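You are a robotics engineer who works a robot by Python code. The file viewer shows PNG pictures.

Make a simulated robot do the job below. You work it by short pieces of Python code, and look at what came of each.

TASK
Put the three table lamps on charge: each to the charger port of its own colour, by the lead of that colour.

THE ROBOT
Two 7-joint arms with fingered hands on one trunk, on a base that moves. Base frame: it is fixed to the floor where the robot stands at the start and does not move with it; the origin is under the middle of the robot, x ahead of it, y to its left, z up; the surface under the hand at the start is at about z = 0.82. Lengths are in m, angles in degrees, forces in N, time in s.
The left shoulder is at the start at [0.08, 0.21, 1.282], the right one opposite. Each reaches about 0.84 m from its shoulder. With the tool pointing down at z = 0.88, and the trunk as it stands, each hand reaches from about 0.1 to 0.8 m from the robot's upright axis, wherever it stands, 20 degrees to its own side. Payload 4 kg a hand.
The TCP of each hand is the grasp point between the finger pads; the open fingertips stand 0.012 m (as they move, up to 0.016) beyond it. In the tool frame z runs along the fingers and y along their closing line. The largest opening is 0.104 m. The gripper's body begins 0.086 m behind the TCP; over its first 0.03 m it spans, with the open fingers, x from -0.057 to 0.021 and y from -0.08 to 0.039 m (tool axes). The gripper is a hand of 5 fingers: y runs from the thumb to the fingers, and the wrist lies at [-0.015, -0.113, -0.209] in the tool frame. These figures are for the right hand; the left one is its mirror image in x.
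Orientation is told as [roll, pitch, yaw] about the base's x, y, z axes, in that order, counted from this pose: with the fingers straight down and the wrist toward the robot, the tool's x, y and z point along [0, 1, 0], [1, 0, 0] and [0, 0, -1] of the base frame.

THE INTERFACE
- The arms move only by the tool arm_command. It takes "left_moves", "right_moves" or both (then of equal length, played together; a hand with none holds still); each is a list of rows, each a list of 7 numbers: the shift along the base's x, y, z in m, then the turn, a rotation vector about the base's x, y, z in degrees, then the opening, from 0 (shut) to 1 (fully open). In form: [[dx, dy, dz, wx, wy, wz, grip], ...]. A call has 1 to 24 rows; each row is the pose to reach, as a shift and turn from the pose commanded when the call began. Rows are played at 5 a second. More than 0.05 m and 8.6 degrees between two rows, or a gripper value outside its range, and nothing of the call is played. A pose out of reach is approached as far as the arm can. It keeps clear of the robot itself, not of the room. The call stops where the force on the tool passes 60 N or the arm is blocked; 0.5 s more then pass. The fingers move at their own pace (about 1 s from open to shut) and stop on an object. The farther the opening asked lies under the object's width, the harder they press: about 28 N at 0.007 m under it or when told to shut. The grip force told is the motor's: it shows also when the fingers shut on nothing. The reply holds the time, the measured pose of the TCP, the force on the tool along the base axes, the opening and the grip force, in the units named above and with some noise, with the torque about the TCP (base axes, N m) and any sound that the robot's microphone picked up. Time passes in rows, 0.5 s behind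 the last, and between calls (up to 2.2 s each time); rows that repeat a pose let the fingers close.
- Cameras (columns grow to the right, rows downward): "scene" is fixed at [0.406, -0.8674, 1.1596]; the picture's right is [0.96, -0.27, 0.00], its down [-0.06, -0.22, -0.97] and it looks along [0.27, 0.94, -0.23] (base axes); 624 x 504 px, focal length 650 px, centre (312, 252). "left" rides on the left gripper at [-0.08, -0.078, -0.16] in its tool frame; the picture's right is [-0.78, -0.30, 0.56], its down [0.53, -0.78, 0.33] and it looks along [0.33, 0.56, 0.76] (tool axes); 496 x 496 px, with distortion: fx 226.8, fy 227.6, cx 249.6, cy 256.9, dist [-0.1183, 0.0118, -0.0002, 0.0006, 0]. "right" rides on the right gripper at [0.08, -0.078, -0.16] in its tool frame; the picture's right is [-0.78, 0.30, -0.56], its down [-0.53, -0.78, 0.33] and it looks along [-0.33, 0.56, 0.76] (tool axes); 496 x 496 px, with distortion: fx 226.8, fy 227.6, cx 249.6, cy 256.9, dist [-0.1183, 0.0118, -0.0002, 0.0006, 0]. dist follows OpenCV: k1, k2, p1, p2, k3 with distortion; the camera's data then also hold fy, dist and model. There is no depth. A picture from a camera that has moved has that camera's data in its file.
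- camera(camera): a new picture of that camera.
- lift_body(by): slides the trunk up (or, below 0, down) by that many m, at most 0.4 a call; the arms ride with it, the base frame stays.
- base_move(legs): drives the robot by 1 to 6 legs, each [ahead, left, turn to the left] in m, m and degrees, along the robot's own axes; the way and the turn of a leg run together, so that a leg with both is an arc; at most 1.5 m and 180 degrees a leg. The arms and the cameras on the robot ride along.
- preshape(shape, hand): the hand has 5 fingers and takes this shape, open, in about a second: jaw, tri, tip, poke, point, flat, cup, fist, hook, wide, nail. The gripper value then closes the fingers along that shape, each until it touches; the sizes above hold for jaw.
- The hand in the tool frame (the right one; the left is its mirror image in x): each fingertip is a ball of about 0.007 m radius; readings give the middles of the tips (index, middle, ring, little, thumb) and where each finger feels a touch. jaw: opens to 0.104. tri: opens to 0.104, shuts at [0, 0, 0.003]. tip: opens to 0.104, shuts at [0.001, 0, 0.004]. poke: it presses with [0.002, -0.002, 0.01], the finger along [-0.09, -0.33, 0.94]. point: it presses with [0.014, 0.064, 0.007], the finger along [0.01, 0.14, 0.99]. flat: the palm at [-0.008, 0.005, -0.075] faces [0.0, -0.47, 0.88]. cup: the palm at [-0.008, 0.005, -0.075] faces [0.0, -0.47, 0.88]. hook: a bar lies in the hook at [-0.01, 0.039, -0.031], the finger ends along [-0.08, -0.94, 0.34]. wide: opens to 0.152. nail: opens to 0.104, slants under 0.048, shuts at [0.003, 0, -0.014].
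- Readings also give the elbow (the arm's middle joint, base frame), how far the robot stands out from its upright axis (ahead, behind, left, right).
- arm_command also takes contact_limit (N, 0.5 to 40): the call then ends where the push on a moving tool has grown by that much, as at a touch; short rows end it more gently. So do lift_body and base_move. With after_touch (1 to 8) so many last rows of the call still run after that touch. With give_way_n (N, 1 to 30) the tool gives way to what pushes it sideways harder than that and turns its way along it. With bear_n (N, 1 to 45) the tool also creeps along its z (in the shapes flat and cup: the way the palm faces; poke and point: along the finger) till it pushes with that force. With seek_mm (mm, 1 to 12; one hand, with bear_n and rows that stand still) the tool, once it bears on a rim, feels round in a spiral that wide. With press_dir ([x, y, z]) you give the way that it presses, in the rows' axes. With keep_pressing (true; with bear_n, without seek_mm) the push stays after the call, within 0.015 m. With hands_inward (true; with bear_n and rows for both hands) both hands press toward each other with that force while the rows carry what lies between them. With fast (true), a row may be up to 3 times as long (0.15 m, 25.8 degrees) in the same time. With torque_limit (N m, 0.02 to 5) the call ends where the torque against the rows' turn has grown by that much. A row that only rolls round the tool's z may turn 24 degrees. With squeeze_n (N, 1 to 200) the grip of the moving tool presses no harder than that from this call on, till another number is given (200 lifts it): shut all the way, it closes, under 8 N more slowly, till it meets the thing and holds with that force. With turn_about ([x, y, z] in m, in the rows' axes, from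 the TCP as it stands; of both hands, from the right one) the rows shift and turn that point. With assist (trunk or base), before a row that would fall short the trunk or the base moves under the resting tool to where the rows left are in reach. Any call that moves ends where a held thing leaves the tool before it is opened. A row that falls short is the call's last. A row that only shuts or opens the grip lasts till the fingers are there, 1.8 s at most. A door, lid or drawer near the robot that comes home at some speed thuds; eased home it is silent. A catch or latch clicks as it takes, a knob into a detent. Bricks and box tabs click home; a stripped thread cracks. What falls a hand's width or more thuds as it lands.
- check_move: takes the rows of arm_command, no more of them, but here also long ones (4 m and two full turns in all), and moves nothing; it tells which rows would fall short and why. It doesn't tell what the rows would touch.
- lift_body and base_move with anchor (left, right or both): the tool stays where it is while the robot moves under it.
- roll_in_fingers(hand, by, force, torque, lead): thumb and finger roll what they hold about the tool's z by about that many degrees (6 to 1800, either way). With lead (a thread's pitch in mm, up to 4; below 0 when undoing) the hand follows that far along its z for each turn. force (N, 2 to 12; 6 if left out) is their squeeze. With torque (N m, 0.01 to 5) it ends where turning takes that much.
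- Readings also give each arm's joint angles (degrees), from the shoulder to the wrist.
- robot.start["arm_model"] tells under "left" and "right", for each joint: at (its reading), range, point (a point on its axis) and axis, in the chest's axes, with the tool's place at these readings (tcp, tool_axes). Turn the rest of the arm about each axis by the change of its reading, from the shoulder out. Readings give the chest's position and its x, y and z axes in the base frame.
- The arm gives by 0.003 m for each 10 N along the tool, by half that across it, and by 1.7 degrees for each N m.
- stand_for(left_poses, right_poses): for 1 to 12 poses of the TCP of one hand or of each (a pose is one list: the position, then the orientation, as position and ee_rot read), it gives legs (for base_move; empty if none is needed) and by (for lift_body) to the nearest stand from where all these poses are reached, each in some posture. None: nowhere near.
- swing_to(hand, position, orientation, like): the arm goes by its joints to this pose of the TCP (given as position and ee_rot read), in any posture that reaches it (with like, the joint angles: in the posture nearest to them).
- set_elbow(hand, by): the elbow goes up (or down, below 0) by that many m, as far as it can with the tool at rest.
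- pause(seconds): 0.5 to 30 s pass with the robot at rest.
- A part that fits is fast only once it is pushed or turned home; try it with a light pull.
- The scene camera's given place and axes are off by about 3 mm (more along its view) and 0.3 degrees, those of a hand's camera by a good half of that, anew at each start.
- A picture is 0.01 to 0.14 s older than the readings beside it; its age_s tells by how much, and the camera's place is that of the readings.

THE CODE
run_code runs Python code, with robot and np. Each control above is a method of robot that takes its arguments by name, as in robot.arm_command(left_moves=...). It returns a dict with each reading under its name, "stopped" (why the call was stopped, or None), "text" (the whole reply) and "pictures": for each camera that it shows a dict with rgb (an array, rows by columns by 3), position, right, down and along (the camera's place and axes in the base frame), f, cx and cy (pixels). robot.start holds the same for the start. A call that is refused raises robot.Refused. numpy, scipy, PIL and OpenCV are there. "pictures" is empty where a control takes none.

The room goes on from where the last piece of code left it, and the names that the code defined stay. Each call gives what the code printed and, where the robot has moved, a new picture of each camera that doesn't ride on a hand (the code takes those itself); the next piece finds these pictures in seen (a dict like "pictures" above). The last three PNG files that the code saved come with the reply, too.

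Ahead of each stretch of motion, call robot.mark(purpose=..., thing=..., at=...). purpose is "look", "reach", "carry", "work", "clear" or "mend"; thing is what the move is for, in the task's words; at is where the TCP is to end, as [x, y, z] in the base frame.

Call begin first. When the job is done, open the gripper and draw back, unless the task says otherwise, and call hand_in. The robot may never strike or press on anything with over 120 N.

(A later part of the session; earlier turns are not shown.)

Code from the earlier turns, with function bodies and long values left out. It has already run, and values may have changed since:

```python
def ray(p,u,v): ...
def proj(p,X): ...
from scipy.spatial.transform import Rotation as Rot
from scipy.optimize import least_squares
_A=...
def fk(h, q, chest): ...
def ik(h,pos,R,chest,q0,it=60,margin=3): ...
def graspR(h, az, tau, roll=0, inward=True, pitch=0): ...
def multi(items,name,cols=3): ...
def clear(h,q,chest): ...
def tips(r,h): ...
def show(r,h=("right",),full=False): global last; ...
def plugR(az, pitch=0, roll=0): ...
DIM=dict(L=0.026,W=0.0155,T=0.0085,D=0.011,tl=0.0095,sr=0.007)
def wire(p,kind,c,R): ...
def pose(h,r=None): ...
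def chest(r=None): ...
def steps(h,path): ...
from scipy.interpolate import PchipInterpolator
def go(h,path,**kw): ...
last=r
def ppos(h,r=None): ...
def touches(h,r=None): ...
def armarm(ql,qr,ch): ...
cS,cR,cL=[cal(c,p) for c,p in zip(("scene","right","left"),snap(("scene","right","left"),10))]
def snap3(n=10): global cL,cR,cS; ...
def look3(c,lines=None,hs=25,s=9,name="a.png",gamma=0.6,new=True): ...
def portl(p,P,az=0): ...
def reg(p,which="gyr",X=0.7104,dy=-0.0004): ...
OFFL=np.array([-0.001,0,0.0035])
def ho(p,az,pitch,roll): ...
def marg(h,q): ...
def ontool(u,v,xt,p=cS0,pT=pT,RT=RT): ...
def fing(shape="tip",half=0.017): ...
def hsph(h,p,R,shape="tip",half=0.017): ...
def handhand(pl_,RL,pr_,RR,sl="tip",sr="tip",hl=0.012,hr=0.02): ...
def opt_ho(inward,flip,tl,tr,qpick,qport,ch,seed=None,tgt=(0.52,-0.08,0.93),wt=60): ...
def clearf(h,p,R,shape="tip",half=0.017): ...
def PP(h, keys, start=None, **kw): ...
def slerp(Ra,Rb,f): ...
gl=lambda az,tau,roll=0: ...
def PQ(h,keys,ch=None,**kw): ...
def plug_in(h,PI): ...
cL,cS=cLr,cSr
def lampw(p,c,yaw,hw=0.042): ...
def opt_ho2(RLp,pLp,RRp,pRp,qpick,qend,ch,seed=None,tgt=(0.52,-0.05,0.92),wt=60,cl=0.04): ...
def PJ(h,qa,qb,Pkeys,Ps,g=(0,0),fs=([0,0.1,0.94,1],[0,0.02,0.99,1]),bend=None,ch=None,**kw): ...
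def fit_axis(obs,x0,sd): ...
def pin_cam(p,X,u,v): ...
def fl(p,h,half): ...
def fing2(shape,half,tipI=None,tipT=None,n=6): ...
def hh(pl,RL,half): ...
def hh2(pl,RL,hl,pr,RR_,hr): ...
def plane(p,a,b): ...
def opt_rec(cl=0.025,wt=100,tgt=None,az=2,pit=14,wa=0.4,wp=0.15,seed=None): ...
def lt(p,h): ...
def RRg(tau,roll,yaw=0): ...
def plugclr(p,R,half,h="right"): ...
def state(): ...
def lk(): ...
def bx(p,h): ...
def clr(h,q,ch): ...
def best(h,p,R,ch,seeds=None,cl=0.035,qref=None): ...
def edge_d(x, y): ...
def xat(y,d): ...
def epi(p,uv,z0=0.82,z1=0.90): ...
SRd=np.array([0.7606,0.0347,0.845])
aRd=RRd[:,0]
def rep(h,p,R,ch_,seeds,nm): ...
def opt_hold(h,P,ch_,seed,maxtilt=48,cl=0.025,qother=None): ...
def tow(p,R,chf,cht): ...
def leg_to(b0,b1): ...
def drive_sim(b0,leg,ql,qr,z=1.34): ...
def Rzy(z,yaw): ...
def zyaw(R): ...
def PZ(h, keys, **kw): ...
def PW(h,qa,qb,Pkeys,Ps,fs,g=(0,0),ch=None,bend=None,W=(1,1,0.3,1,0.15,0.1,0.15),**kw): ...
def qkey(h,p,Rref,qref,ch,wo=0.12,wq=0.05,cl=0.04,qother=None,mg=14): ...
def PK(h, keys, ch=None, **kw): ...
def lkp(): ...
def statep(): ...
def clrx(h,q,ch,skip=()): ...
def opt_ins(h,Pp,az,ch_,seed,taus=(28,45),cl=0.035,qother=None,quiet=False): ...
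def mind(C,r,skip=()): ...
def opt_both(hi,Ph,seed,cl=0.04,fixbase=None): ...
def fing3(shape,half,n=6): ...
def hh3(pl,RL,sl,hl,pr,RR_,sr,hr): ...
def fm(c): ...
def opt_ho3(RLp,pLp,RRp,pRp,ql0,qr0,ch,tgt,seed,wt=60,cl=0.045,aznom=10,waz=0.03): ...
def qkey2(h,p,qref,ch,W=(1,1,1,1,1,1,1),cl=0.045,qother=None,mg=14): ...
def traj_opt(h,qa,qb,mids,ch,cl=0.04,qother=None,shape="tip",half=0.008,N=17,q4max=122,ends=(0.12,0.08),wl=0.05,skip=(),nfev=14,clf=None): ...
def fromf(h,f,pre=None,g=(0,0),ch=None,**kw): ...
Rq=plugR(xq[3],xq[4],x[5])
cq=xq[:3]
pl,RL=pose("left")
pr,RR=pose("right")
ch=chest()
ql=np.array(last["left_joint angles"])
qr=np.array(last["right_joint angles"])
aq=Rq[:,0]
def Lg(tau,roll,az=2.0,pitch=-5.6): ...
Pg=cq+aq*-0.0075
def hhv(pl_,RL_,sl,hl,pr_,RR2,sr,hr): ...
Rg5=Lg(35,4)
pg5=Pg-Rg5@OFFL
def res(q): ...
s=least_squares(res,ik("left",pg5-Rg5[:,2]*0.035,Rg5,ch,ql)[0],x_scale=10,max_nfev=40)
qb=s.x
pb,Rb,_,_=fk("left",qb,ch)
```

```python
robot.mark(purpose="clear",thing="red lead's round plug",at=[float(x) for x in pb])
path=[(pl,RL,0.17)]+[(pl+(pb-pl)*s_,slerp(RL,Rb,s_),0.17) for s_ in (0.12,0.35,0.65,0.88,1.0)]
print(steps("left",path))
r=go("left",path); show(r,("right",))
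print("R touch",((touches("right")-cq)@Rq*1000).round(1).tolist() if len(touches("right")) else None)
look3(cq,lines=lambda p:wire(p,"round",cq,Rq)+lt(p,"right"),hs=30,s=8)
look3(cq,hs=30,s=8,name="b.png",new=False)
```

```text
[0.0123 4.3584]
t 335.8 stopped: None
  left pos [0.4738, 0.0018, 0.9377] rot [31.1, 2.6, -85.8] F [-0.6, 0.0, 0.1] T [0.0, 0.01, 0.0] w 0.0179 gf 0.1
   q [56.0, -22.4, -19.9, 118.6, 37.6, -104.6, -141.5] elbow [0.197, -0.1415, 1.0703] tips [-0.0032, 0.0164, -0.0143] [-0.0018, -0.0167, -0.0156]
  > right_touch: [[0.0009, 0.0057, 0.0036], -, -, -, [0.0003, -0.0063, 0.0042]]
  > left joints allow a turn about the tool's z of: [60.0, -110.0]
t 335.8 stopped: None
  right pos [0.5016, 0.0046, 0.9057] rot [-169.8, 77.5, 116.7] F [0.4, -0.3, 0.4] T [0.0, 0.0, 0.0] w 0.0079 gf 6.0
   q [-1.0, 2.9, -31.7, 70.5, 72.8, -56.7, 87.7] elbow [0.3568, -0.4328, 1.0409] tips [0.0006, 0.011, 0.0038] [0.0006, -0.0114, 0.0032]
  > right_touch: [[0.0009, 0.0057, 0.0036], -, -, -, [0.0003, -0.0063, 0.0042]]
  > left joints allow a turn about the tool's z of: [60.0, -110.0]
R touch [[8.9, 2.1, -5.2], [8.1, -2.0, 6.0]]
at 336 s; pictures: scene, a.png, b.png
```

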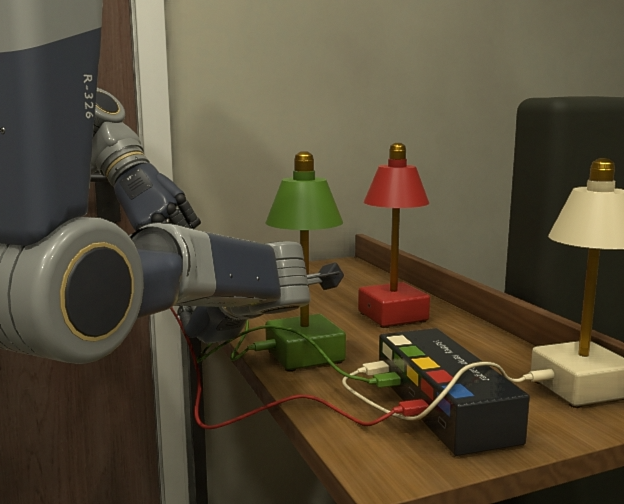

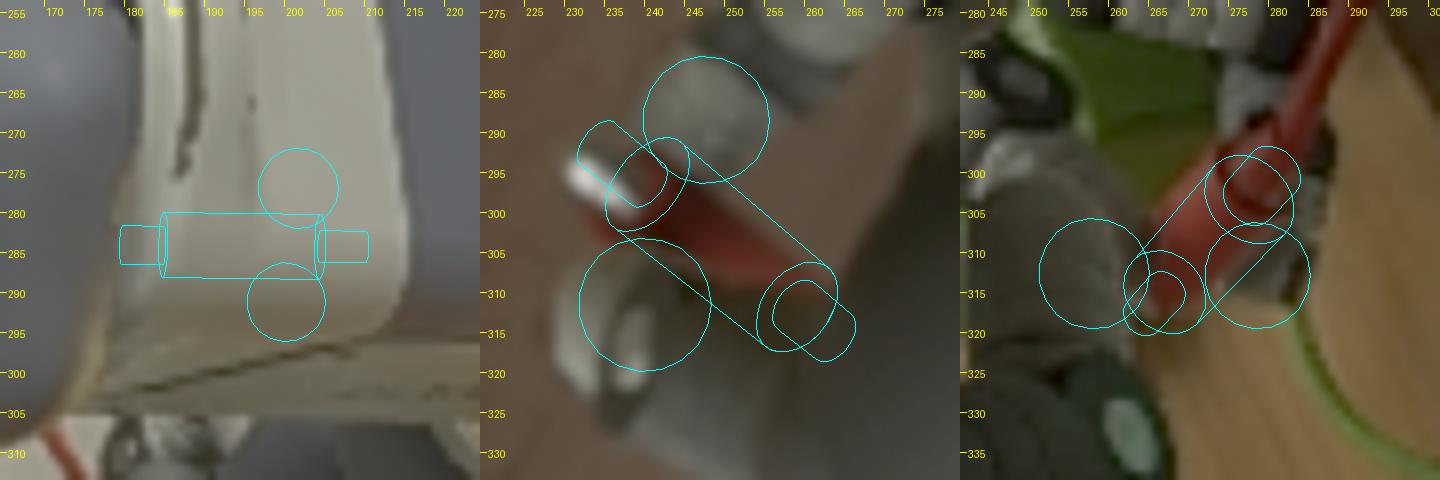

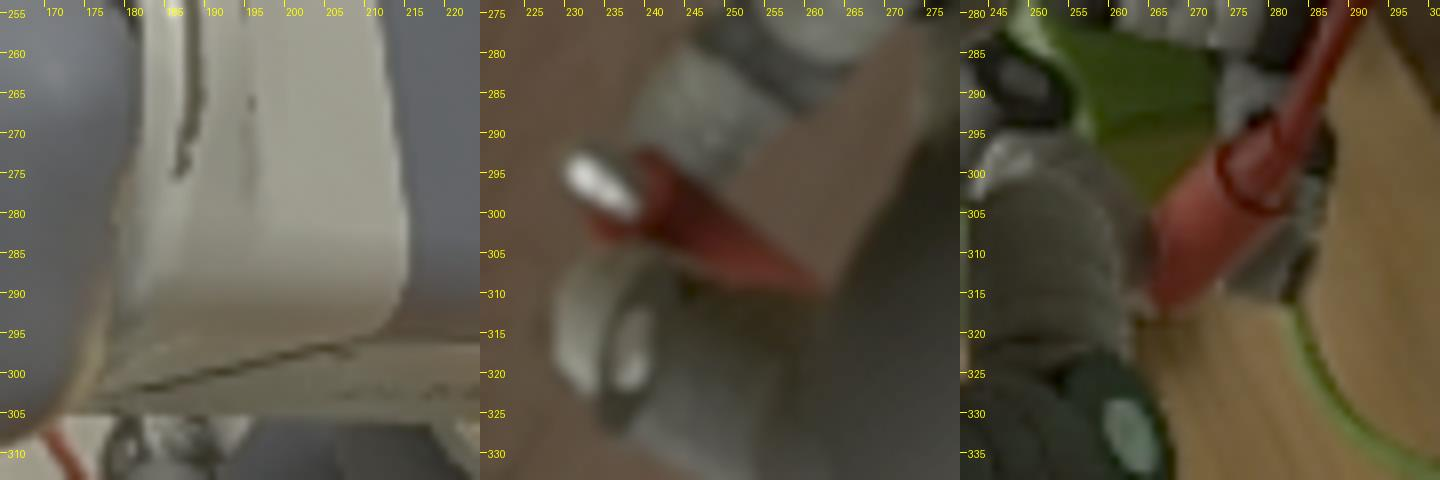

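```python
robot.mark(purpose="reach",thing="red lead's round plug",at=[float(x) for x in pg5])
r=robot.preshape(shape="tip",hand="left"); show(r,("left","right"))
print("R touch",((touches("right")-cq)@Rq*1000).round(1).tolist() if len(touches("right")) else None)
look3(cq,lines=lambda p:wire(p,"round",cq,Rq)+lt(p,"right"),hs=30,s=8)
multi([(cR,(222,280,272,325),14,dict(gamma=0.6)),(cL,(250,280,300,325),14,dict(gamma=0.6))],"b.png",2)
```

```text
t 336.7 stopped: None
  left pos [0.4739, 0.0019, 0.9377] rot [31.2, 2.6, -85.8] F [-0.3, -0.1, -0.4] T [0.02, 0.03, -0.04] w 0.0895 gf 0.0
   q [56.0, -22.3, -19.9, 118.6, 37.6, -104.6, -141.6] elbow [0.197, -0.1415, 1.0703] tips [0.0004, 0.0566, 0.0018] [-0.001, -0.0581, 0.0022]
  right pos [0.5015, 0.0046, 0.9057] rot [-169.8, 77.5, 116.7] F [0.3, -0.6, 0.3] T [0.02, 0.0, 0.01] w 0.0079 gf 6.4
   q [-1.0, 2.9, -31.7, 70.6, 72.8, -56.6, 87.7] elbow [0.3568, -0.4328, 1.0409] tips [0.0006, 0.011, 0.0038] [0.0006, -0.0114, 0.0032]
  > right_touch: [[0.0007, 0.0057, 0.0037], -, -, -, [-0.0004, -0.0063, 0.0023]]
R touch [[8.6, 2.2, -5.2], [7.8, -3.9, 5.2]]
at 337 s; pictures: scene, a.png, b.png
```

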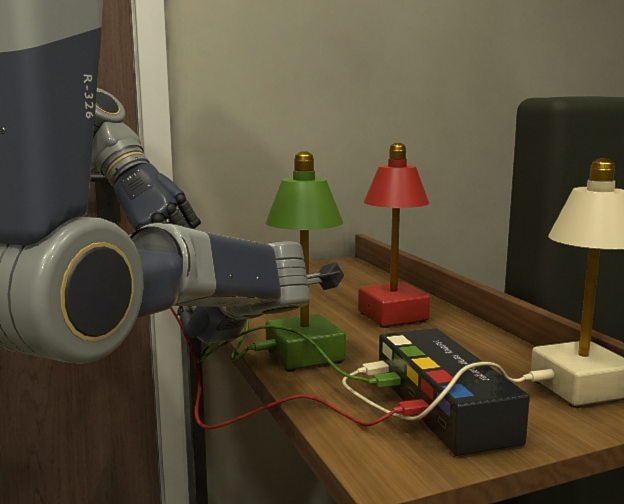

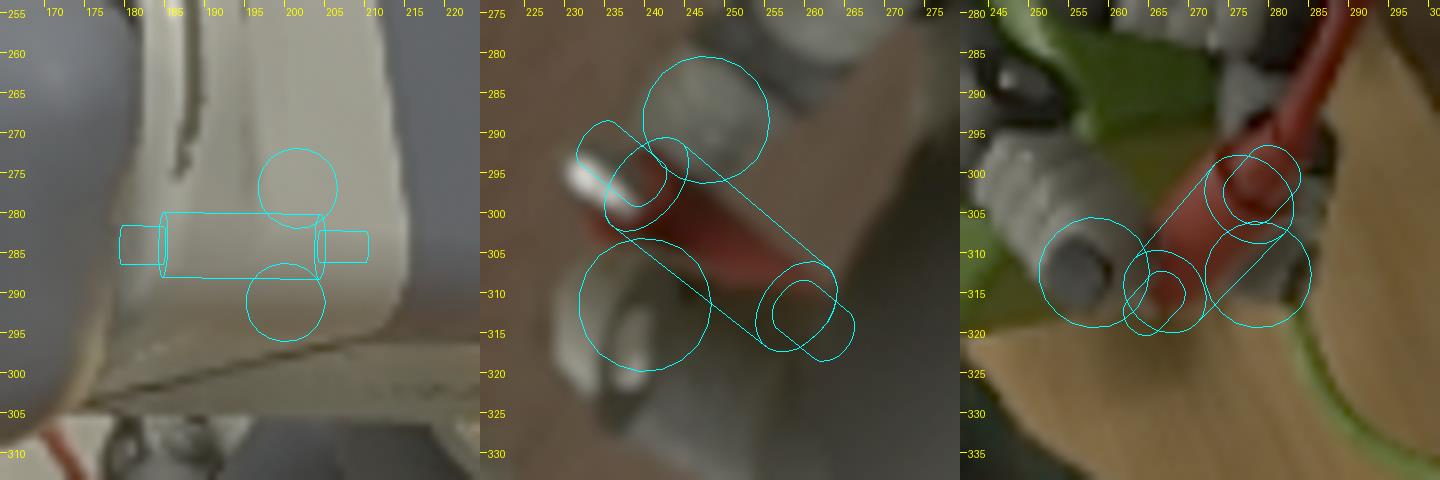

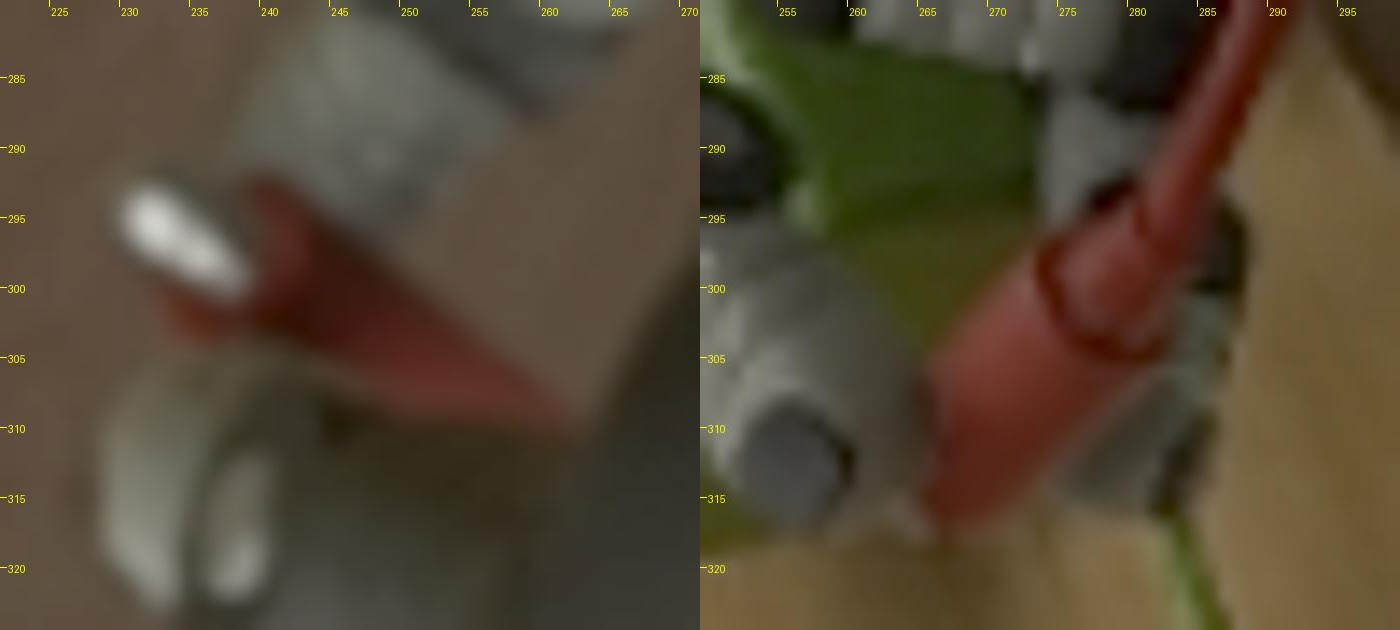

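```python
print(DIM)
PRp=ppos("right")
obs=[(cR,0.0215,232.5,294.3),(cR,0.0125,238.0,298.3),(cL,-0.0125,278.8,299.6),(cL,0.0125,268.3,312.0),(cL,-0.0125-DIM["sr"],282.8,295.0)]
def edge_res(p,c,a,pts,off):
    # distance of edge pixels from the projected silhouette (radius 5.5 mm)
    o=[]
    for u,v in pts:
        O,d=ray(p,u-off[0],v-off[1]); n=np.cross(d,a); n/=np.linalg.norm(n); o.append((abs((O-c)@n)-0.0055)*1000*1.15)
    return o
eR=[(243.5,294.0),(252,300.7),(261,308.0)]; eL=[(266,305),(272.5,297.5),(274,313),(280,306.5)]
def res(x):
    az,pi,a0=x[:3]; a=plugR(az,pi)[:,0]; c=PRp+x[3:6]*1e-3-a*a0*1e-3; oR,oL=x[6:8],x[8:10]
    o=[proj(p,c+a*s)[0]+(oR if p is cR else oL)-[u,v] for p,s,u,v in obs]
    return np.r_[np.concatenate(o)/0.6,np.array(edge_res(cR,c,a,eR,oR))/0.4,np.array(edge_res(cL,c,a,eL,oL))/0.4,x[3:6]/0.4,(oR-[-1,0.5])/1.0,oL/1.2]
s=least_squares(res,[2,-5,8,0,0,0,0,0,0,0]); cov=np.linalg.inv(s.jac.T@s.jac); print(s.x.round(1),np.sqrt(np.diag(cov)).round(1),s.fun.round(1))
xq2=s.x; Rq2=plugR(*s.x[:2]); aq2=Rq2[:,0]; cq2=PRp+s.x[3:6]*1e-3-aq2*s.x[2]*1e-3; print(cq2,((cq2-cq)@Rq*1000).round(1))
multi([(cR,(222,280,272,325),14,dict(gamma=0.6,lines=[l+s.x[6:8] for l in wire(cR,"round",cq2,Rq2)])),(cL,(250,280,300,325),14,dict(gamma=0.6,lines=[l+s.x[8:10] for l in wire(cL,"round",cq2,Rq2)]))],"b.png",2)
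```

```text
{'L': 0.027, 'W': 0.0155, 'T': 0.0085, 'D': 0.0113, 'tl': 0.008, 'sr': 0.007}
[ 3.8 -3.4 10.1  0.   0.   0.  -3.1  0.8  0.5 -2.6] [0.9 0.7 1.  0.4 0.4 0.4 0.7 0.7 0.6 0.6] [-1.1 -0.7  1.7  1.4 -0.3 -0.3 -0.1 -1.3 -1.6  1.2  0.5 -0.  -1.1  0.6
 -0.  -0.3 -0.5  0.   0.   0.1 -2.1  0.3  0.4 -2.2]
[0.4911 0.0074 0.9073] [-1.5 -0.5 -0.3]
at 337 s; pictures: b.png
```

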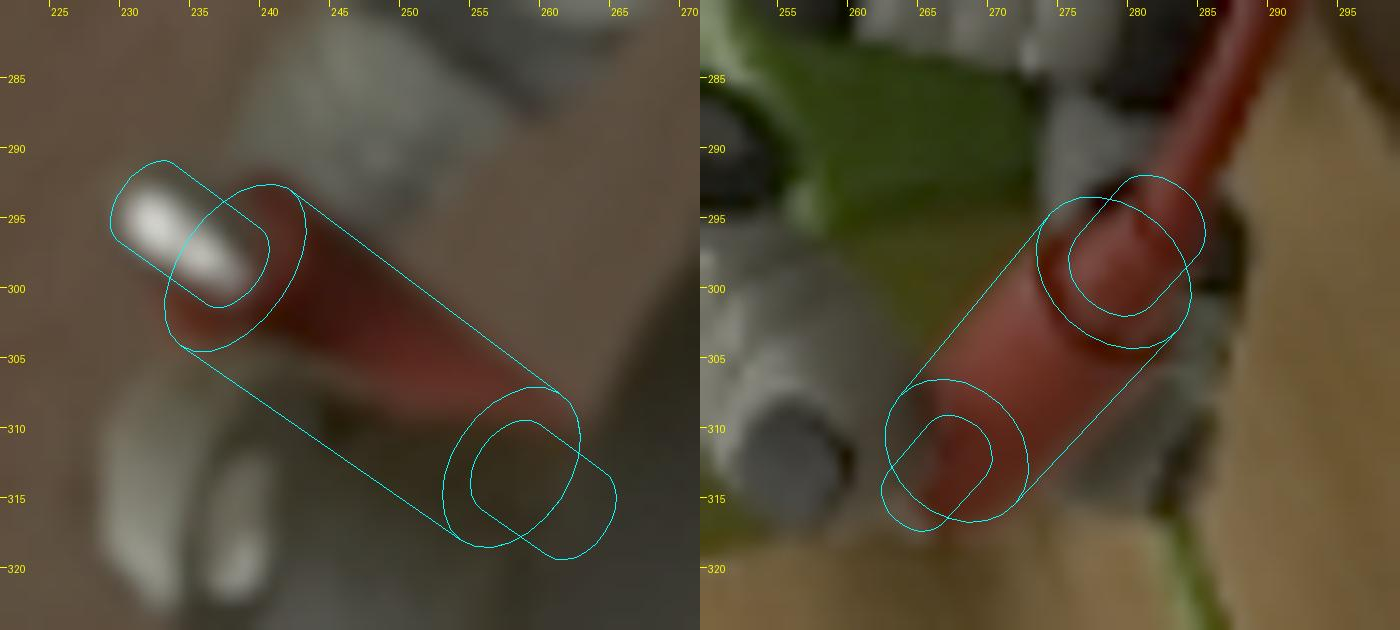

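```python
obs=[(cR,0.0215,232.5,294.3),(cR,0.0135,238.0,298.3),(cL,-0.0135,278.8,299.6),(cL,0.0135,268.0,312.3),(cL,-0.0135-DIM["sr"],282.8,295.0)]
s=least_squares(res,[2,-5,8,0,0,0,0,0,0,0]); print(s.x.round(1))
xq2=s.x; Rq2=plugR(*s.x[:2]); aq2=Rq2[:,0]; cq2=PRp+s.x[3:6]*1e-3-aq2*s.x[2]*1e-3; print(cq2,((cq2-cq)@Rq*1000).round(1))
cq,Rq,aq=cq2,Rq2,aq2
pl,RL=pose("left"); pr,RR=pose("right"); ql=np.array(last["left_joint angles"])
Rg5=Lg(35,5,*s.x[:2]); Pg=cq-aq*0.007+Rq[:,2]*0.0003; pg5=Pg-Rg5@OFFL
pre=pg5+(-0.35*Rg5[:,2]+0.65*Rq[:,2])*0.016
path=PP("left",[(0,pl,RL,1.0),(0.6,pre,Rg5,0.2),(1,pg5,Rg5,0.2)]) 
ss=[0.2,0.42,0.62,0.8,0.93,1.0]
Pp=PchipInterpolator([0,0.6,1],np.array([pl,pre,pg5]))(ss)
path=[(p,slerp(RL,Rg5,min(1,s_/0.8)),g) for p,s_,g in zip(Pp,ss,(0.4,0.2,0.2,0.2,0.2,0.2))]
for p,R,g in path: print(((p+R@OFFL-cq)@Rq*1000).round(1),hh3(p,R,"tip",0.018,pr,RR,"tip",0.011),hh3(p,R,"tip",0.035,pr,RR,"tip",0.011),hh3(p,R,"tip",0.059,pr,RR,"tip",0.011),ik("left",p,R,ch,ql)[0].round())
print(hh3(pg5,Rg5,"tip",0.011,pr,RR,"tip",0.011),steps("left",path))
```

```text
[ 3.7 -3.7 10.1  0.  -0.   0.1 -2.7  0.9  0.4 -2.4]
[0.4911 0.0074 0.9074] [-1.6 -0.5 -0.2]
left rows 3 max step [0.0121 1.8843]
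[-15.1  -2.5  23.6] (13.9, 'index0', 'thumb0') (14.9, 'index0', 'thumb1') (14.6, 'index0', 'ring2') [  56.  -22.  -21.  117.   37. -103. -141.]
[-12.1  -1.1  19.5] (9.9, 'index0', 'thumb0') (11.8, 'index0', 'thumb1') (9.1, 'index0', 'ring2') [  55.  -21.  -21.  117.   36. -102. -142.]
[-10.   -0.4  14.8] (7.3, 'index0', 'thumb0') (10.2, 'index0', 'ring2') (3.5, 'index0', 'ring2') [  55.  -21.  -21.  116.   36. -101. -142.]
[-8.4 -0.1  8.8] (6.6, 'index0', 'thumb0') (4.9, 'index0', 'ring2') (-2.8, 'index0', 'ring2') [  55.  -21.  -21.  115.   35. -100. -143.]
[-7.5 -0.   3.4] (7.7, 'index0', 'thumb0') (0.9, 'index0', 'ring2') (-7.9, 'index0', 'ring2') [  55.  -21.  -21.  114.   35.  -99. -144.]
[-7.  -0.   0.3] (9.0, 'index0', 'thumb0') (-1.0, 'index0', 'ring2') (-10.2, 'index0', 'ring2') [  55.  -22.  -21.  113.   35.  -99. -144.]
(6.9, 'index0', 'thumb0') [0.0061 0.7001]
at 337 s; pictures: none, as the robot has not moved
```

```python
path=[(p,R,0.19) for p,R,g in path]
r=go("left",path,contact_limit=2.5); show(r,("right",))
print("L tips",((tips(last,"left")[[0,4]]-cq)@Rq*1000).round(1).tolist(),"R touch",((touches("right")-cq)@Rq*1000).round(1).tolist())
snap3()
multi([(cR,(225,280,285,335),11,dict(gamma=0.6,lines=[l+xq2[6:8] for l in wire(cR,"round",cq,Rq)+lt(cR,"left")])),(cL,(220,272,280,327),11,dict(gamma=0.6,lines=wire(cL,"round",cq,Rq)+lt(cL,"left")))],"a.png",2)
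multi([(cR,(225,280,285,335),11,dict(gamma=0.6)),(cL,(220,272,280,327),11,dict(gamma=0.6))],"b.png",2)
```

```text
t 339.0 stopped: None
  left pos [0.4836, 0.005, 0.913] rot [31.3, 4.9, -86.8] F [0.0, -0.2, -0.5] T [-0.01, -0.02, 0.03] w 0.0212 gf 6.6
   q [54.3, -21.7, -20.4, 113.9, 35.5, -99.3, -144.5] elbow [0.1947, -0.1355, 1.0698] tips [-0.0006, 0.0152, 0.0025] [-0.0003, -0.0152, 0.002]
  > right_touch: [[0.0014, 0.0064, 0.0038], -, -, -, [0.0002, -0.0061, 0.0032]]
  > left joints allow a turn about the tool's z of: [80.0, -130.0]
t 339.0 stopped: None
  right pos [0.5016, 0.0046, 0.9057] rot [-169.8, 77.5, 116.7] F [0.4, 0.2, -0.4] T [0.01, 0.04, -0.05] w 0.0079 gf 6.1
   q [-1.0, 2.9, -31.7, 70.6, 72.8, -56.6, 87.7] elbow [0.3568, -0.4328, 1.0409] tips [0.0006, 0.011, 0.0038] [0.0006, -0.0114, 0.0032]
  > right_touch: [[0.0014, 0.0064, 0.0038], -, -, -, [0.0002, -0.0061, 0.0032]]
  > left joints allow a turn about the tool's z of: [80.0, -130.0]
L tips [[-7.1, -16.8, 1.4], [-7.1, 13.4, 4.6]] R touch [[10.7, 1.8, -6.5], [10.0, -1.5, 5.6]]
at 339 s; pictures: scene, a.png, b.png
```

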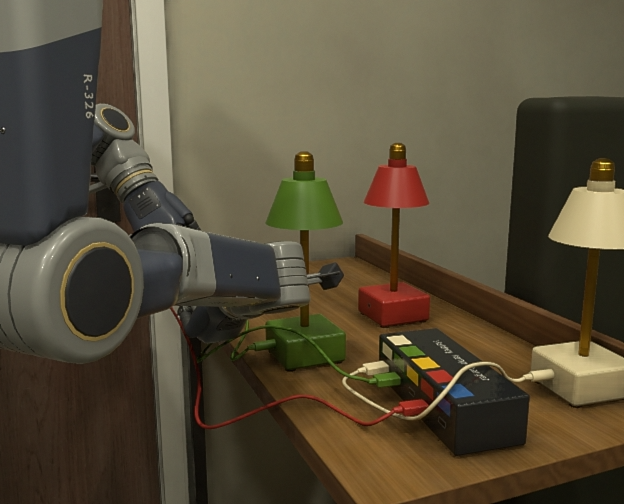

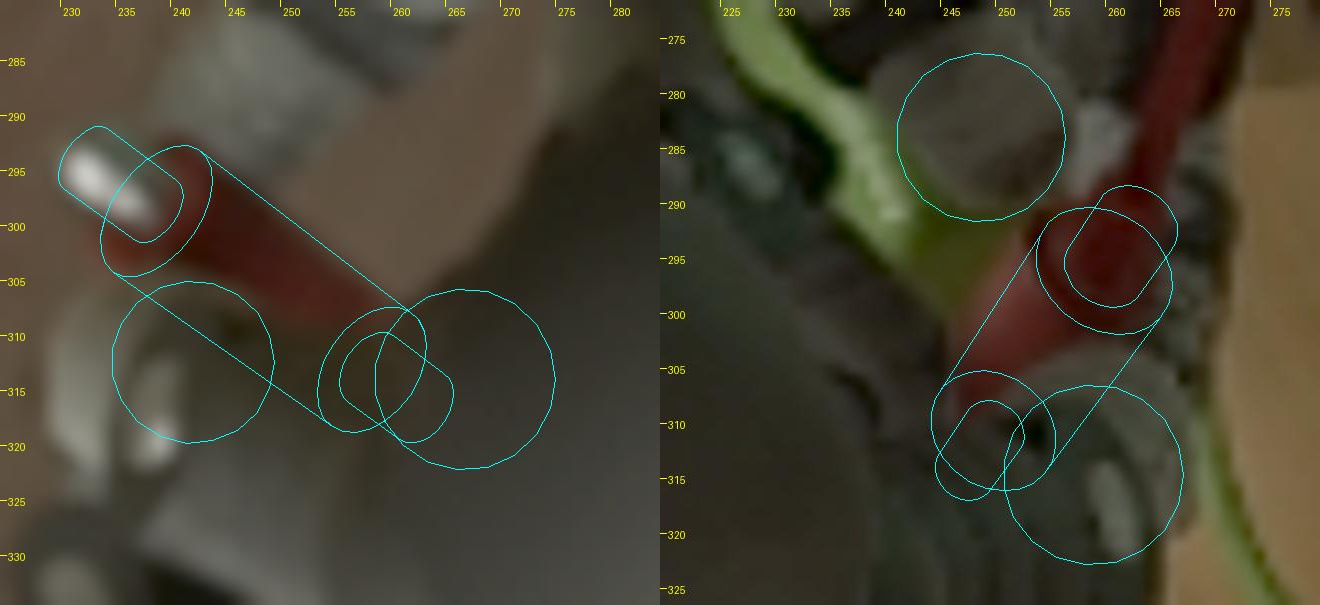

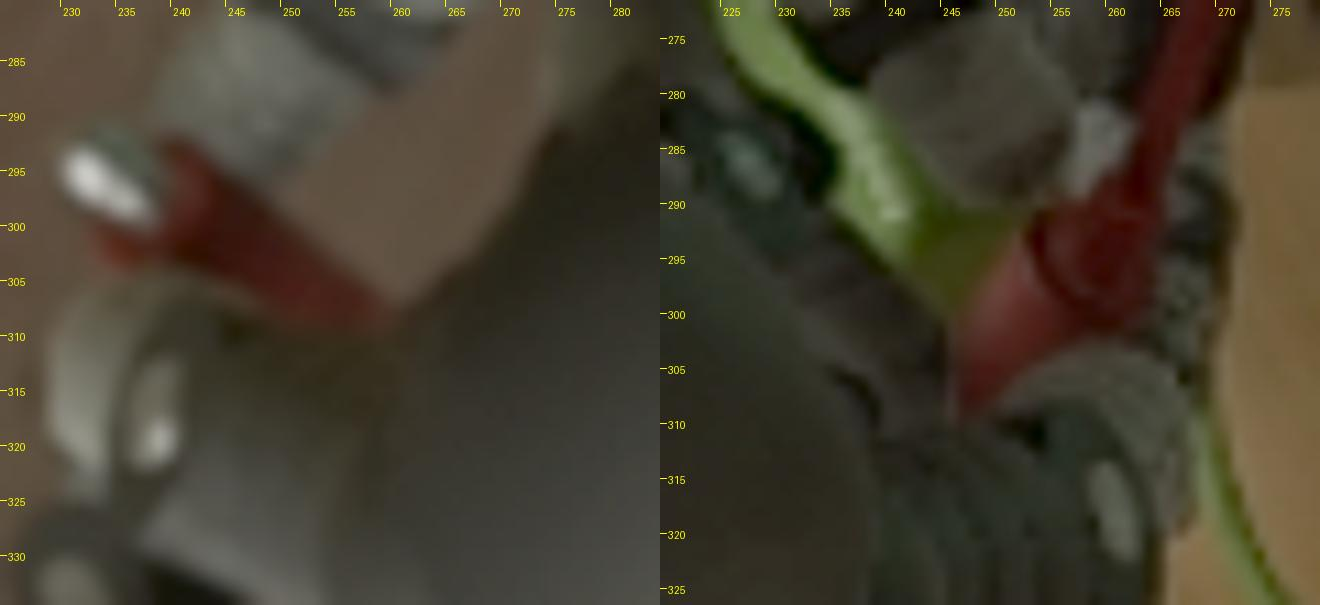

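```python
print(last["text"][:1500]); print(pg5)
pl,RL=pose("left"); d=Pg-(pl+RL@np.array([-0.0006,0,0.003])); print((d@Rq*1000).round(1))
r=go("left",[(pl+d*0.6,RL,0.19),(pl+d,RL,0.19)],contact_limit=2.5)
print("L tips",((tips(last,"left")[[0,4]]-cq)@Rq*1000).round(1).tolist(),"R touch",((touches("right")-cq)@Rq*1000).round(1).tolist())
snap3()
multi([(cR,(225,280,285,335),11,dict(gamma=0.6,lines=[l+xq2[6:8] for l in wire(cR,"round",cq,Rq)+lt(cR,"left")])),(cL,(220,272,280,327),11,dict(gamma=0.6,lines=[l+xq2[8:10] for l in wire(cL,"round",cq,Rq)+lt(cL,"left")]))],"a.png",2)
```

```text
clock: 339.0
left_position: [0.4836, 0.005, 0.913]
left_ee_rot: [31.3, 4.9, -86.8]
left_force: [0.0, -0.2, -0.5]
left_torque: [-0.01, -0.02, 0.03]
left_width: 0.0212
left_grip_force: 6.6
left_shape: tip
left_fingertips: [[-0.0006, 0.0152, 0.0025], [0.0077, -0.0039, -0.048], [0.0244, -0.0074, -0.0551], [0.0356, -0.0074, -0.0631], [-0.0003, -0.0152, 0.002]]
left_joint angles: [54.3, -21.7, -20.4, 113.9, 35.5, -99.3, -144.5]
left_elbow: [0.1947, -0.1355, 1.0698]
right_position: [0.5016, 0.0046, 0.9057]
right_ee_rot: [-169.8, 77.5, 116.7]
right_force: [0.4, 0.2, -0.4]
right_torque: [0.01, 0.04, -0.05]
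right_width: 0.0079
right_grip_force: 6.1
right_shape: tip
right_fingertips: [[0.0006, 0.011, 0.0038], [-0.0087, -0.003, -0.0589], [-0.0264, -0.0048, -0.0664], [-0.0368, -0.0046, -0.0708], [0.0006, -0.0114, 0.0032]]
right_touch: [[0.0014, 0.0064, 0.0038], -, -, -, [0.0002, -0.0061, 0.0032]]
right_joint angles: [-1.0, 2.9, -31.7, 70.6, 72.8, -56.6, 87.7]
right_elbow: [0.3568, -0.4328, 1.0409]
left joints allow a turn about the tool's z of: [80.0, -130.0]
trunk travel left (down, up): [-0.718, 0.122]
robot x, y, heading: [0.2218, -0.2429, 15.0]
stands out: [0.369, 0.27, 0.347, 0.288]
chest position: [0.2238, -0.24, 1.3427]
chest axes: [[0.9656, 0.2599, -0.0012], [-0.2599, 0.9656, -0.0002], [0.0011, 0.0005, 1.0]]
[0.4832 0.0066 0.9116]
[-0.2  1.6 -2. ]
t 339.6 stopped: None
  left pos [0.4837, 0.0085, 0.9097] rot [31.3, 4.9, -86.8] F [0.3, 0.1, -0.6] T [0.0, 0.01, 0.0] w 0.0192 gf 0.1
   q [54.3, -21.5, -20.2, 113.4, 35.6, -99.1, -144.9] elbow [0.1934, -0.1342, 1.0706] tips [0.0003, 0.0163, 0.0043] [0.0001, -0.0178, 0.0036]
  > right_touch: [[0.001, 0.0056, 0.005], -, -, -, [-0.0002, -0.0052, 0.0025]]
  > left joints allow a turn about the tool's z of: [70.0, -130.0]
L tips [[-4.8, -14.3, -2.9], [-5.3, 19.6, 0.5]] R touch [[10.1, 2.8, -5.5], [9.7, -2.0, 4.6]]
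at 340 s; pictures: scene, a.png
```

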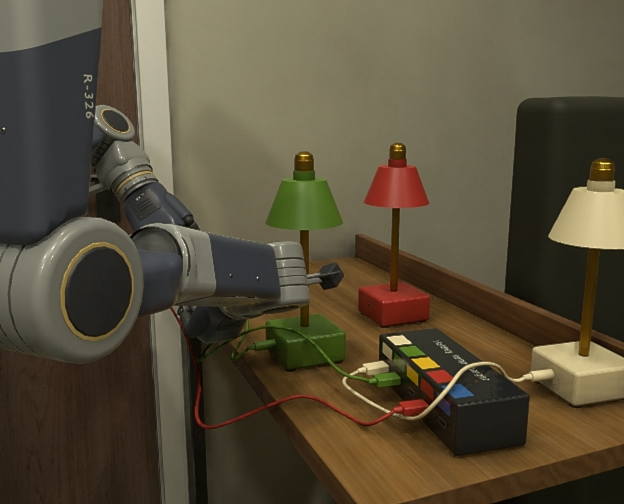

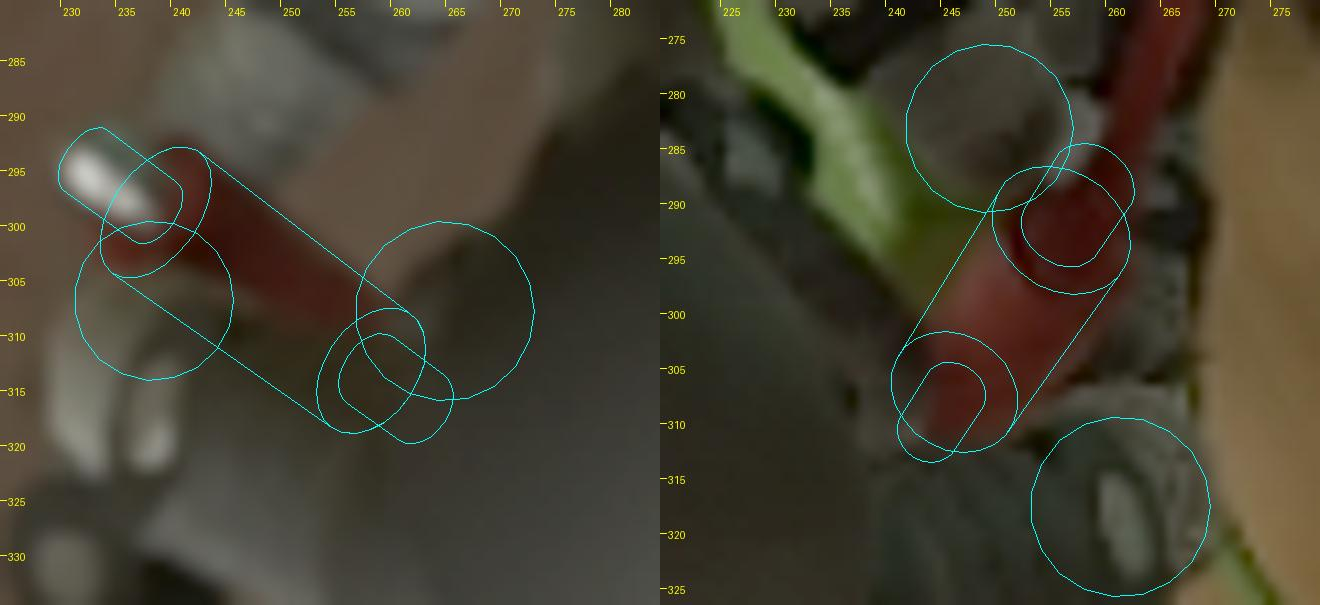

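```python
pl,RL=pose("left"); d=Pg-(pl+RL@np.array([-0.0004,-0.0002,0.0035])); print((d@Rq*1000).round(1))
d=d+Rq[:,1]*0.0004
r=go("left",[(pl+d,RL,0.19),(pl+d,RL,0.19),(pl+d,RL,0.0),(pl+d,RL,0.0)],squeeze_n=7); show(r,("right",))
def rep():
    for h in ("left","right"):
        T=touches(h); print(h,"tips",((tips(last,h)[[0,4]]-cq)@Rq*1000).round(1).tolist(),"touch",((T-cq)@Rq*1000).round(1).tolist() if len(T) else None)
rep()
snap3()
multi([(cR,(225,280,285,335),11,dict(gamma=0.6,lines=[l+xq2[6:8] for l in wire(cR,"round",cq,Rq)+lt(cR,"left")])),(cL,(220,272,280,327),11,dict(gamma=0.6,lines=[l+xq2[8:10] for l in wire(cL,"round",cq,Rq)+lt(cL,"left")]))],"a.png",2)
```

```text
[-1.2 -2.1  1.5]
t 341.6 stopped: None
  left pos [0.4831, 0.0064, 0.9112] rot [31.3, 5.0, -86.8] F [1.1, 1.0, -0.1] T [0.03, 0.01, 0.01] w 0.0078 gf 6.7
   q [54.2, -21.8, -20.0, 113.8, 35.6, -99.3, -144.9] elbow [0.1949, -0.1386, 1.0723] tips [-0.0019, 0.0113, 0.004] [0.0006, -0.0113, 0.0026]
  > left_touch: [[-0.0005, 0.0056, 0.0041], -, -, -, [0.0, -0.006, 0.0034]]
  > right_touch: [[0.001, 0.0073, 0.0034], -, -, -, [0.0006, -0.0046, 0.0025]]
  > left joints allow a turn about the tool's z of: [70.0, -130.0]
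t 341.6 stopped: None
  right pos [0.5015, 0.0046, 0.9057] rot [-169.6, 77.5, 116.9] F [0.3, -0.3, -0.4] T [-0.01, -0.02, 0.01] w 0.0069 gf 6.0
   q [-1.0, 2.9, -31.7, 70.6, 72.8, -56.7, 87.7] elbow [0.3568, -0.4328, 1.0409] tips [0.0015, 0.012, 0.0044] [0.0004, -0.0114, 0.0027]
  > left_touch: [[-0.0005, 0.0056, 0.0041], -, -, -, [0.0, -0.006, 0.0034]]
  > right_touch: [[0.001, 0.0073, 0.0034], -, -, -, [0.0006, -0.0046, 0.0025]]
  > left joints allow a turn about the tool's z of: [70.0, -130.0]
left tips [[-7.6, -11.3, -2.0], [-6.3, 11.0, 2.5]] touch [[-6.4, -5.7, -0.8], [-6.3, 5.8, 1.1]]
right tips [[10.5, 3.5, -11.8], [10.3, -3.0, 10.7]] touch [[10.3, 1.5, -7.4], [10.4, -1.8, 4.0]]
at 342 s; pictures: scene, a.png
```

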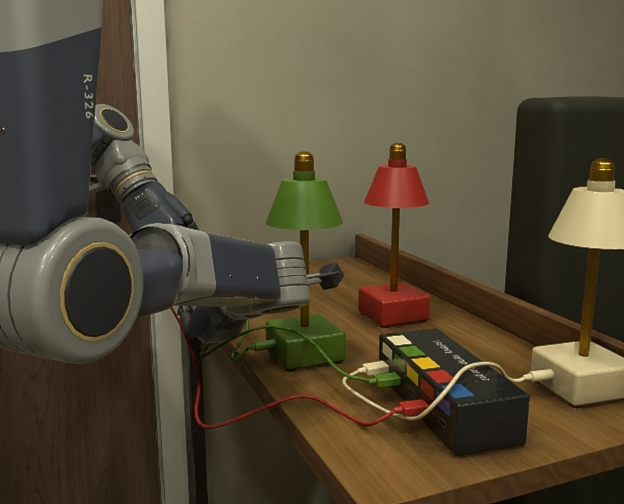

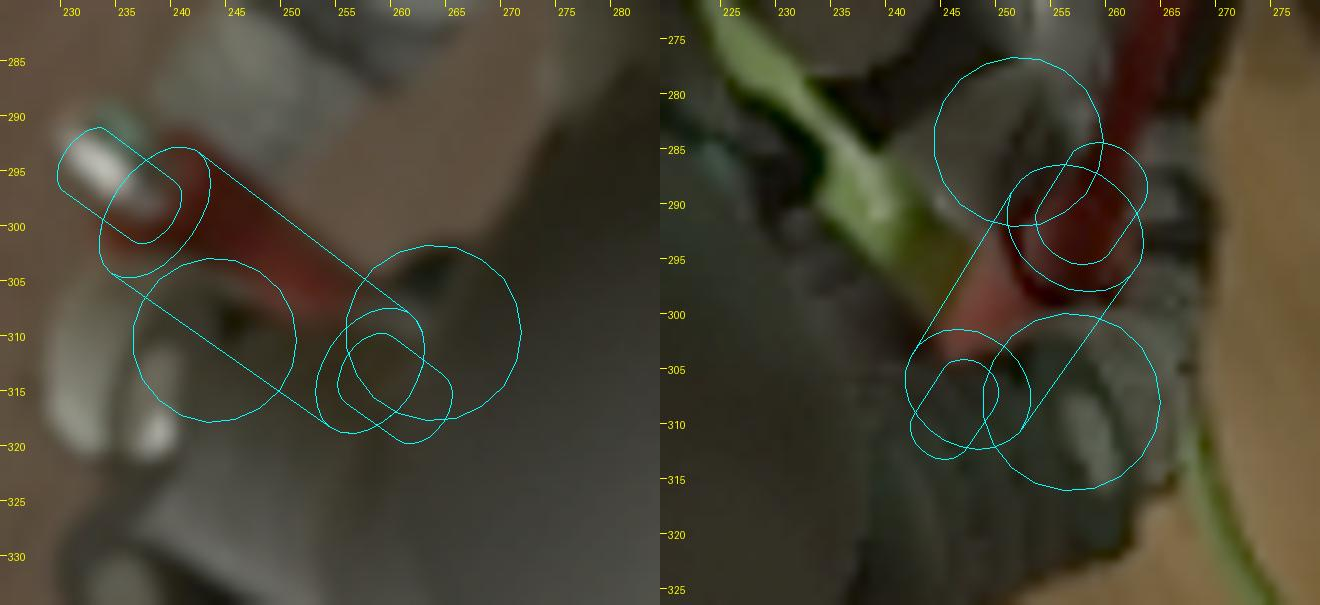

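```python
r=robot.arm_command(left_moves=[[0,0,0,0,0,0,0.0]]*2,squeeze_n=13); show(r,("left","right")); rep()
snap3()
multi([(cR,(225,280,285,335),11,dict(gamma=0.6,lines=[l+xq2[6:8] for l in wire(cR,"round",cq,Rq)])),(cL,(220,272,280,327),11,dict(gamma=0.6,lines=[l+xq2[8:10] for l in wire(cL,"round",cq,Rq)]))],"a.png",2)
```

```text
t 342.2 stopped: None
  left pos [0.483, 0.0064, 0.9113] rot [31.3, 5.0, -86.8] F [0.4, 0.1, 0.6] T [-0.01, -0.02, 0.05] w 0.0073 gf 12.8
   q [54.3, -21.8, -20.0, 113.8, 35.6, -99.3, -144.9] elbow [0.1949, -0.1386, 1.0723] tips [-0.0011, 0.0101, 0.0046] [0.0006, -0.0113, 0.0026]
  right pos [0.5017, 0.0045, 0.907] rot [-169.7, 77.5, 116.7] F [0.3, -0.3, 0.0] T [0.0, -0.04, -0.02] w 0.006 gf 6.2
   q [-0.9, 2.9, -31.7, 70.6, 72.8, -56.7, 87.6] elbow [0.3568, -0.4328, 1.0409] tips [0.0011, 0.011, 0.0039] [0.0004, -0.0114, 0.0027]
  > left_touch: [[-0.0015, 0.0061, 0.0037], -, -, -, [-0.0003, -0.0066, 0.0032]]
  > right_touch: [[0.0011, 0.0061, 0.0035], -, -, -, [0.0011, -0.0056, 0.0035]]
  > left joints allow a turn about the tool's z of: [70.0, -130.0]
left tips [[-6.7, -10.1, -1.9], [-6.4, 11.0, 2.6]] touch [[-7.5, -6.2, -1.0], [-6.8, 6.4, 1.2]]
right tips [[10.4, 2.6, -9.7], [10.4, -3.1, 12.0]] touch [[10.5, 1.3, -4.9], [10.8, -1.1, 6.5]]
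at 342 s; pictures: scene, a.png
```

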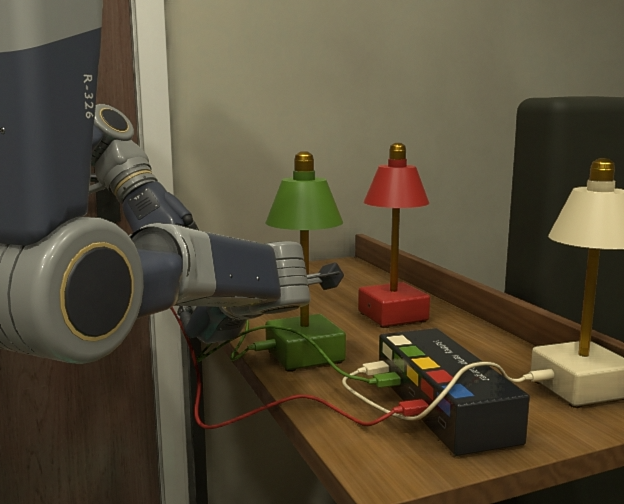

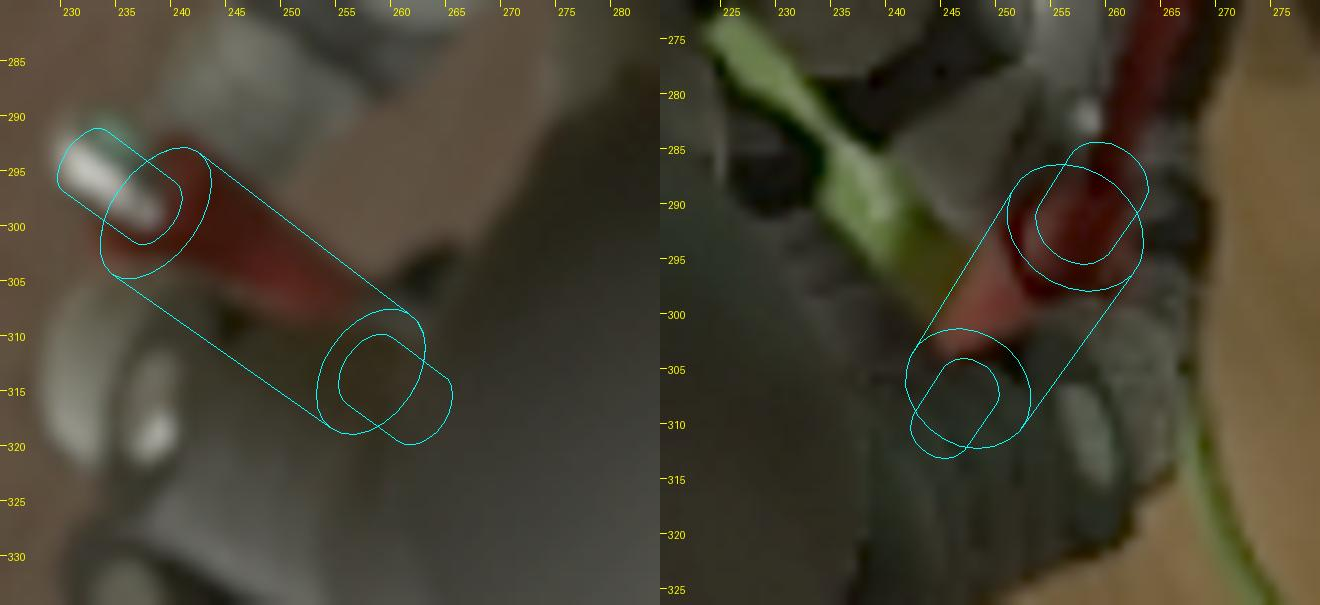

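```python
ch=chest(); print(ch); ql=np.array(last["left_joint angles"]); qr=np.array(last["right_joint angles"])
print(SRd,aRd)
PLi=SRd-aRd*(0.0135+0.007)
vi=opt_ins("left",PLi,8,ch,[27,26,-34,57,62,-61,-123,35,0])
qh=opt_hold("right",np.array([0.822,0.016,0.871]),ch,np.array([-15,42,-16,29,47,-21,-10.]),qother=vi[:7])
print(armarm(vi[:7],qh,ch))
```

```text
(0.2238, -0.24, 1.3427, 15.0)
[0.7606 0.0347 0.845 ] [0.9903 0.1392 0.    ]
  ins 0.0 [  26.   26.  -34.   57.   62.  -59. -125.] [35.  0.] (0.04307117713561194, 'base_g', 'hand') (0.011, 'base_r', 'thumb0') elbow [0.33 0.07 1.07]
   0.1 [-15.  43. -18.  29.  45. -21. -12.] z [-0.02  0.43 -0.9 ] y [0.83 0.51 0.22] err 0.0 (0.025, 'lamp_r', 'hand') [0.025 0.014] elbow [ 0.52 -0.33  1.11]
(0.034, 'hand', 'hand')
at 342 s; pictures: none, as the robot has not moved
```

```python
pr,RR=pose("right"); pl,RL=pose("left")
# withdrawal: back along the way it came
pw=pr+np.array([0.006,-0.042,-0.006]); 
qw,ok=ik("right",pw,RR,ch,qr); print(ok,qw.round(),clear("right",qw,ch))
for s_ in (0,0.25,0.5,1): print(hh3(pl,RL,"tip",0.011,pr+(pw-pr)*s_,RR,"tip",0.018),clear("right",ik("right",pr+(pw-pr)*s_,RR,ch,qr)[0],ch))
ph,Rh,_,_=fk("right",qh,ch); qa_,ok=ik("right",ph+[0,0,0.012],Rh,ch,qh); print(qa_.round(),clear("right",qa_,ch))
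def seedq(P,qs):
    def res(q):
        p,R,_,_=fk("right",q,ch); return np.r_[(p-P)*1000,0.2*(q-qs)]
    return least_squares(res,qs).x
vias=[(0.5,-0.11,0.95),(0.56,-0.19,0.97),(0.71,-0.17,0.96),(0.79,-0.06,0.93)]
mids=[seedq(np.array(P),qw+(qa_-qw)*s_) for P,s_ in zip(vias,(0.2,0.45,0.7,0.9))]
for m in mids: print(m.round(),clear("right",m,ch))
import time; t0=time.time()
fR=traj_opt("right",qw,qa_,mids,ch,cl=0.04,qother=ql,shape="tip",half=0.012,N=21,ends=(0.15,0.12),nfev=12); print(time.time()-t0)
```

```text
True [  5.  -1. -27.  73.  70. -65.  83.] (0.03, 'table', 'hand')
(10.9, 'thumb0', 'index0') (0.027, 'lamp_g', 'hand')
(10.9, 'index0', 'thumb0') (0.032, 'lamp_g', 'hand')
(12.3, 'index0', 'thumb0') (0.033, 'table', 'hand')
(22.1, 'mid1', 'thumb0') (0.03, 'table', 'hand')
[-15.  42. -18.  33.  41. -24.  -8.] (0.015, 'lamp_r', 'hand')
[  9.  -7. -13.  80.  72. -85.  60.] (0.057, 'base_g', 'hand')
[ 16.  -1.  -2.  78.  72. -98.  36.] (0.077, 'table', 'hand')
[ 14.  13.  -6.  74.  63. -73.  17.] (0.038, 'charger', 'hand')
[ -1.  30. -15.  57.  49. -46.   1.] (0.062, 'lamp_r', 'hand')
cost 10.0
   [  5.  -1. -27.  73.  70. -65.  83.] [ 0.508 -0.037  0.901] [-0.27  0.94  0.21] (0.03, 'table', 'hand') (0.033, 'table')
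   [  8.  -4. -18.  79.  71. -77.  68.] [ 0.518 -0.083  0.94 ] [-0.38  0.88  0.28] (0.038, 'base_g', 'hand') (0.041, 'base_g')
   [ 11.  -4.  -9.  81.  71. -88.  53.] [ 0.54  -0.134  0.963] [-0.49  0.83  0.27] (0.063, 'base_g', 'hand') (0.055, 'lamp_g')
   [ 14.   1.  -4.  80.  70. -93.  38.] [ 0.582 -0.171  0.972] [-0.57  0.81  0.16] (0.078, 'charger', 'hand') (0.05, 'lamp_g')
   [ 14.   8.  -5.  78.  66. -86.  26.] [ 0.636 -0.166  0.971] [-0.59  0.81 -0.07] (0.044, 'charger', 'hand') (0.04, 'lamp_g')
   [ 10.  16. -10.  73.  61. -71.  15.] [ 0.697 -0.13   0.957] [-0.52  0.78 -0.36] (0.042, 'charger', 'hand') (0.042, 'lamp_g')
   [  3.  24. -13.  62.  54. -55.   5.] [ 0.754 -0.085  0.928] [-0.38  0.69 -0.62] (0.047, 'charger', 'hand') (0.048, 'charger')
   [ -6.  33. -16.  48.  47. -39.  -2.] [ 0.796 -0.037  0.9  ] [-0.21  0.56 -0.8 ] (0.046, 'lamp_g', 'hand') (0.037, 'base_r')
   [-15.  42. -18.  33.  41. -24.  -8.] [0.823 0.014 0.886] [-0.02  0.43 -0.9 ] (0.015, 'lamp_r', 'hand') (0.009, 'base_r')
10.546911001205444
at 342 s; pictures: none, as the robot has not moved
```

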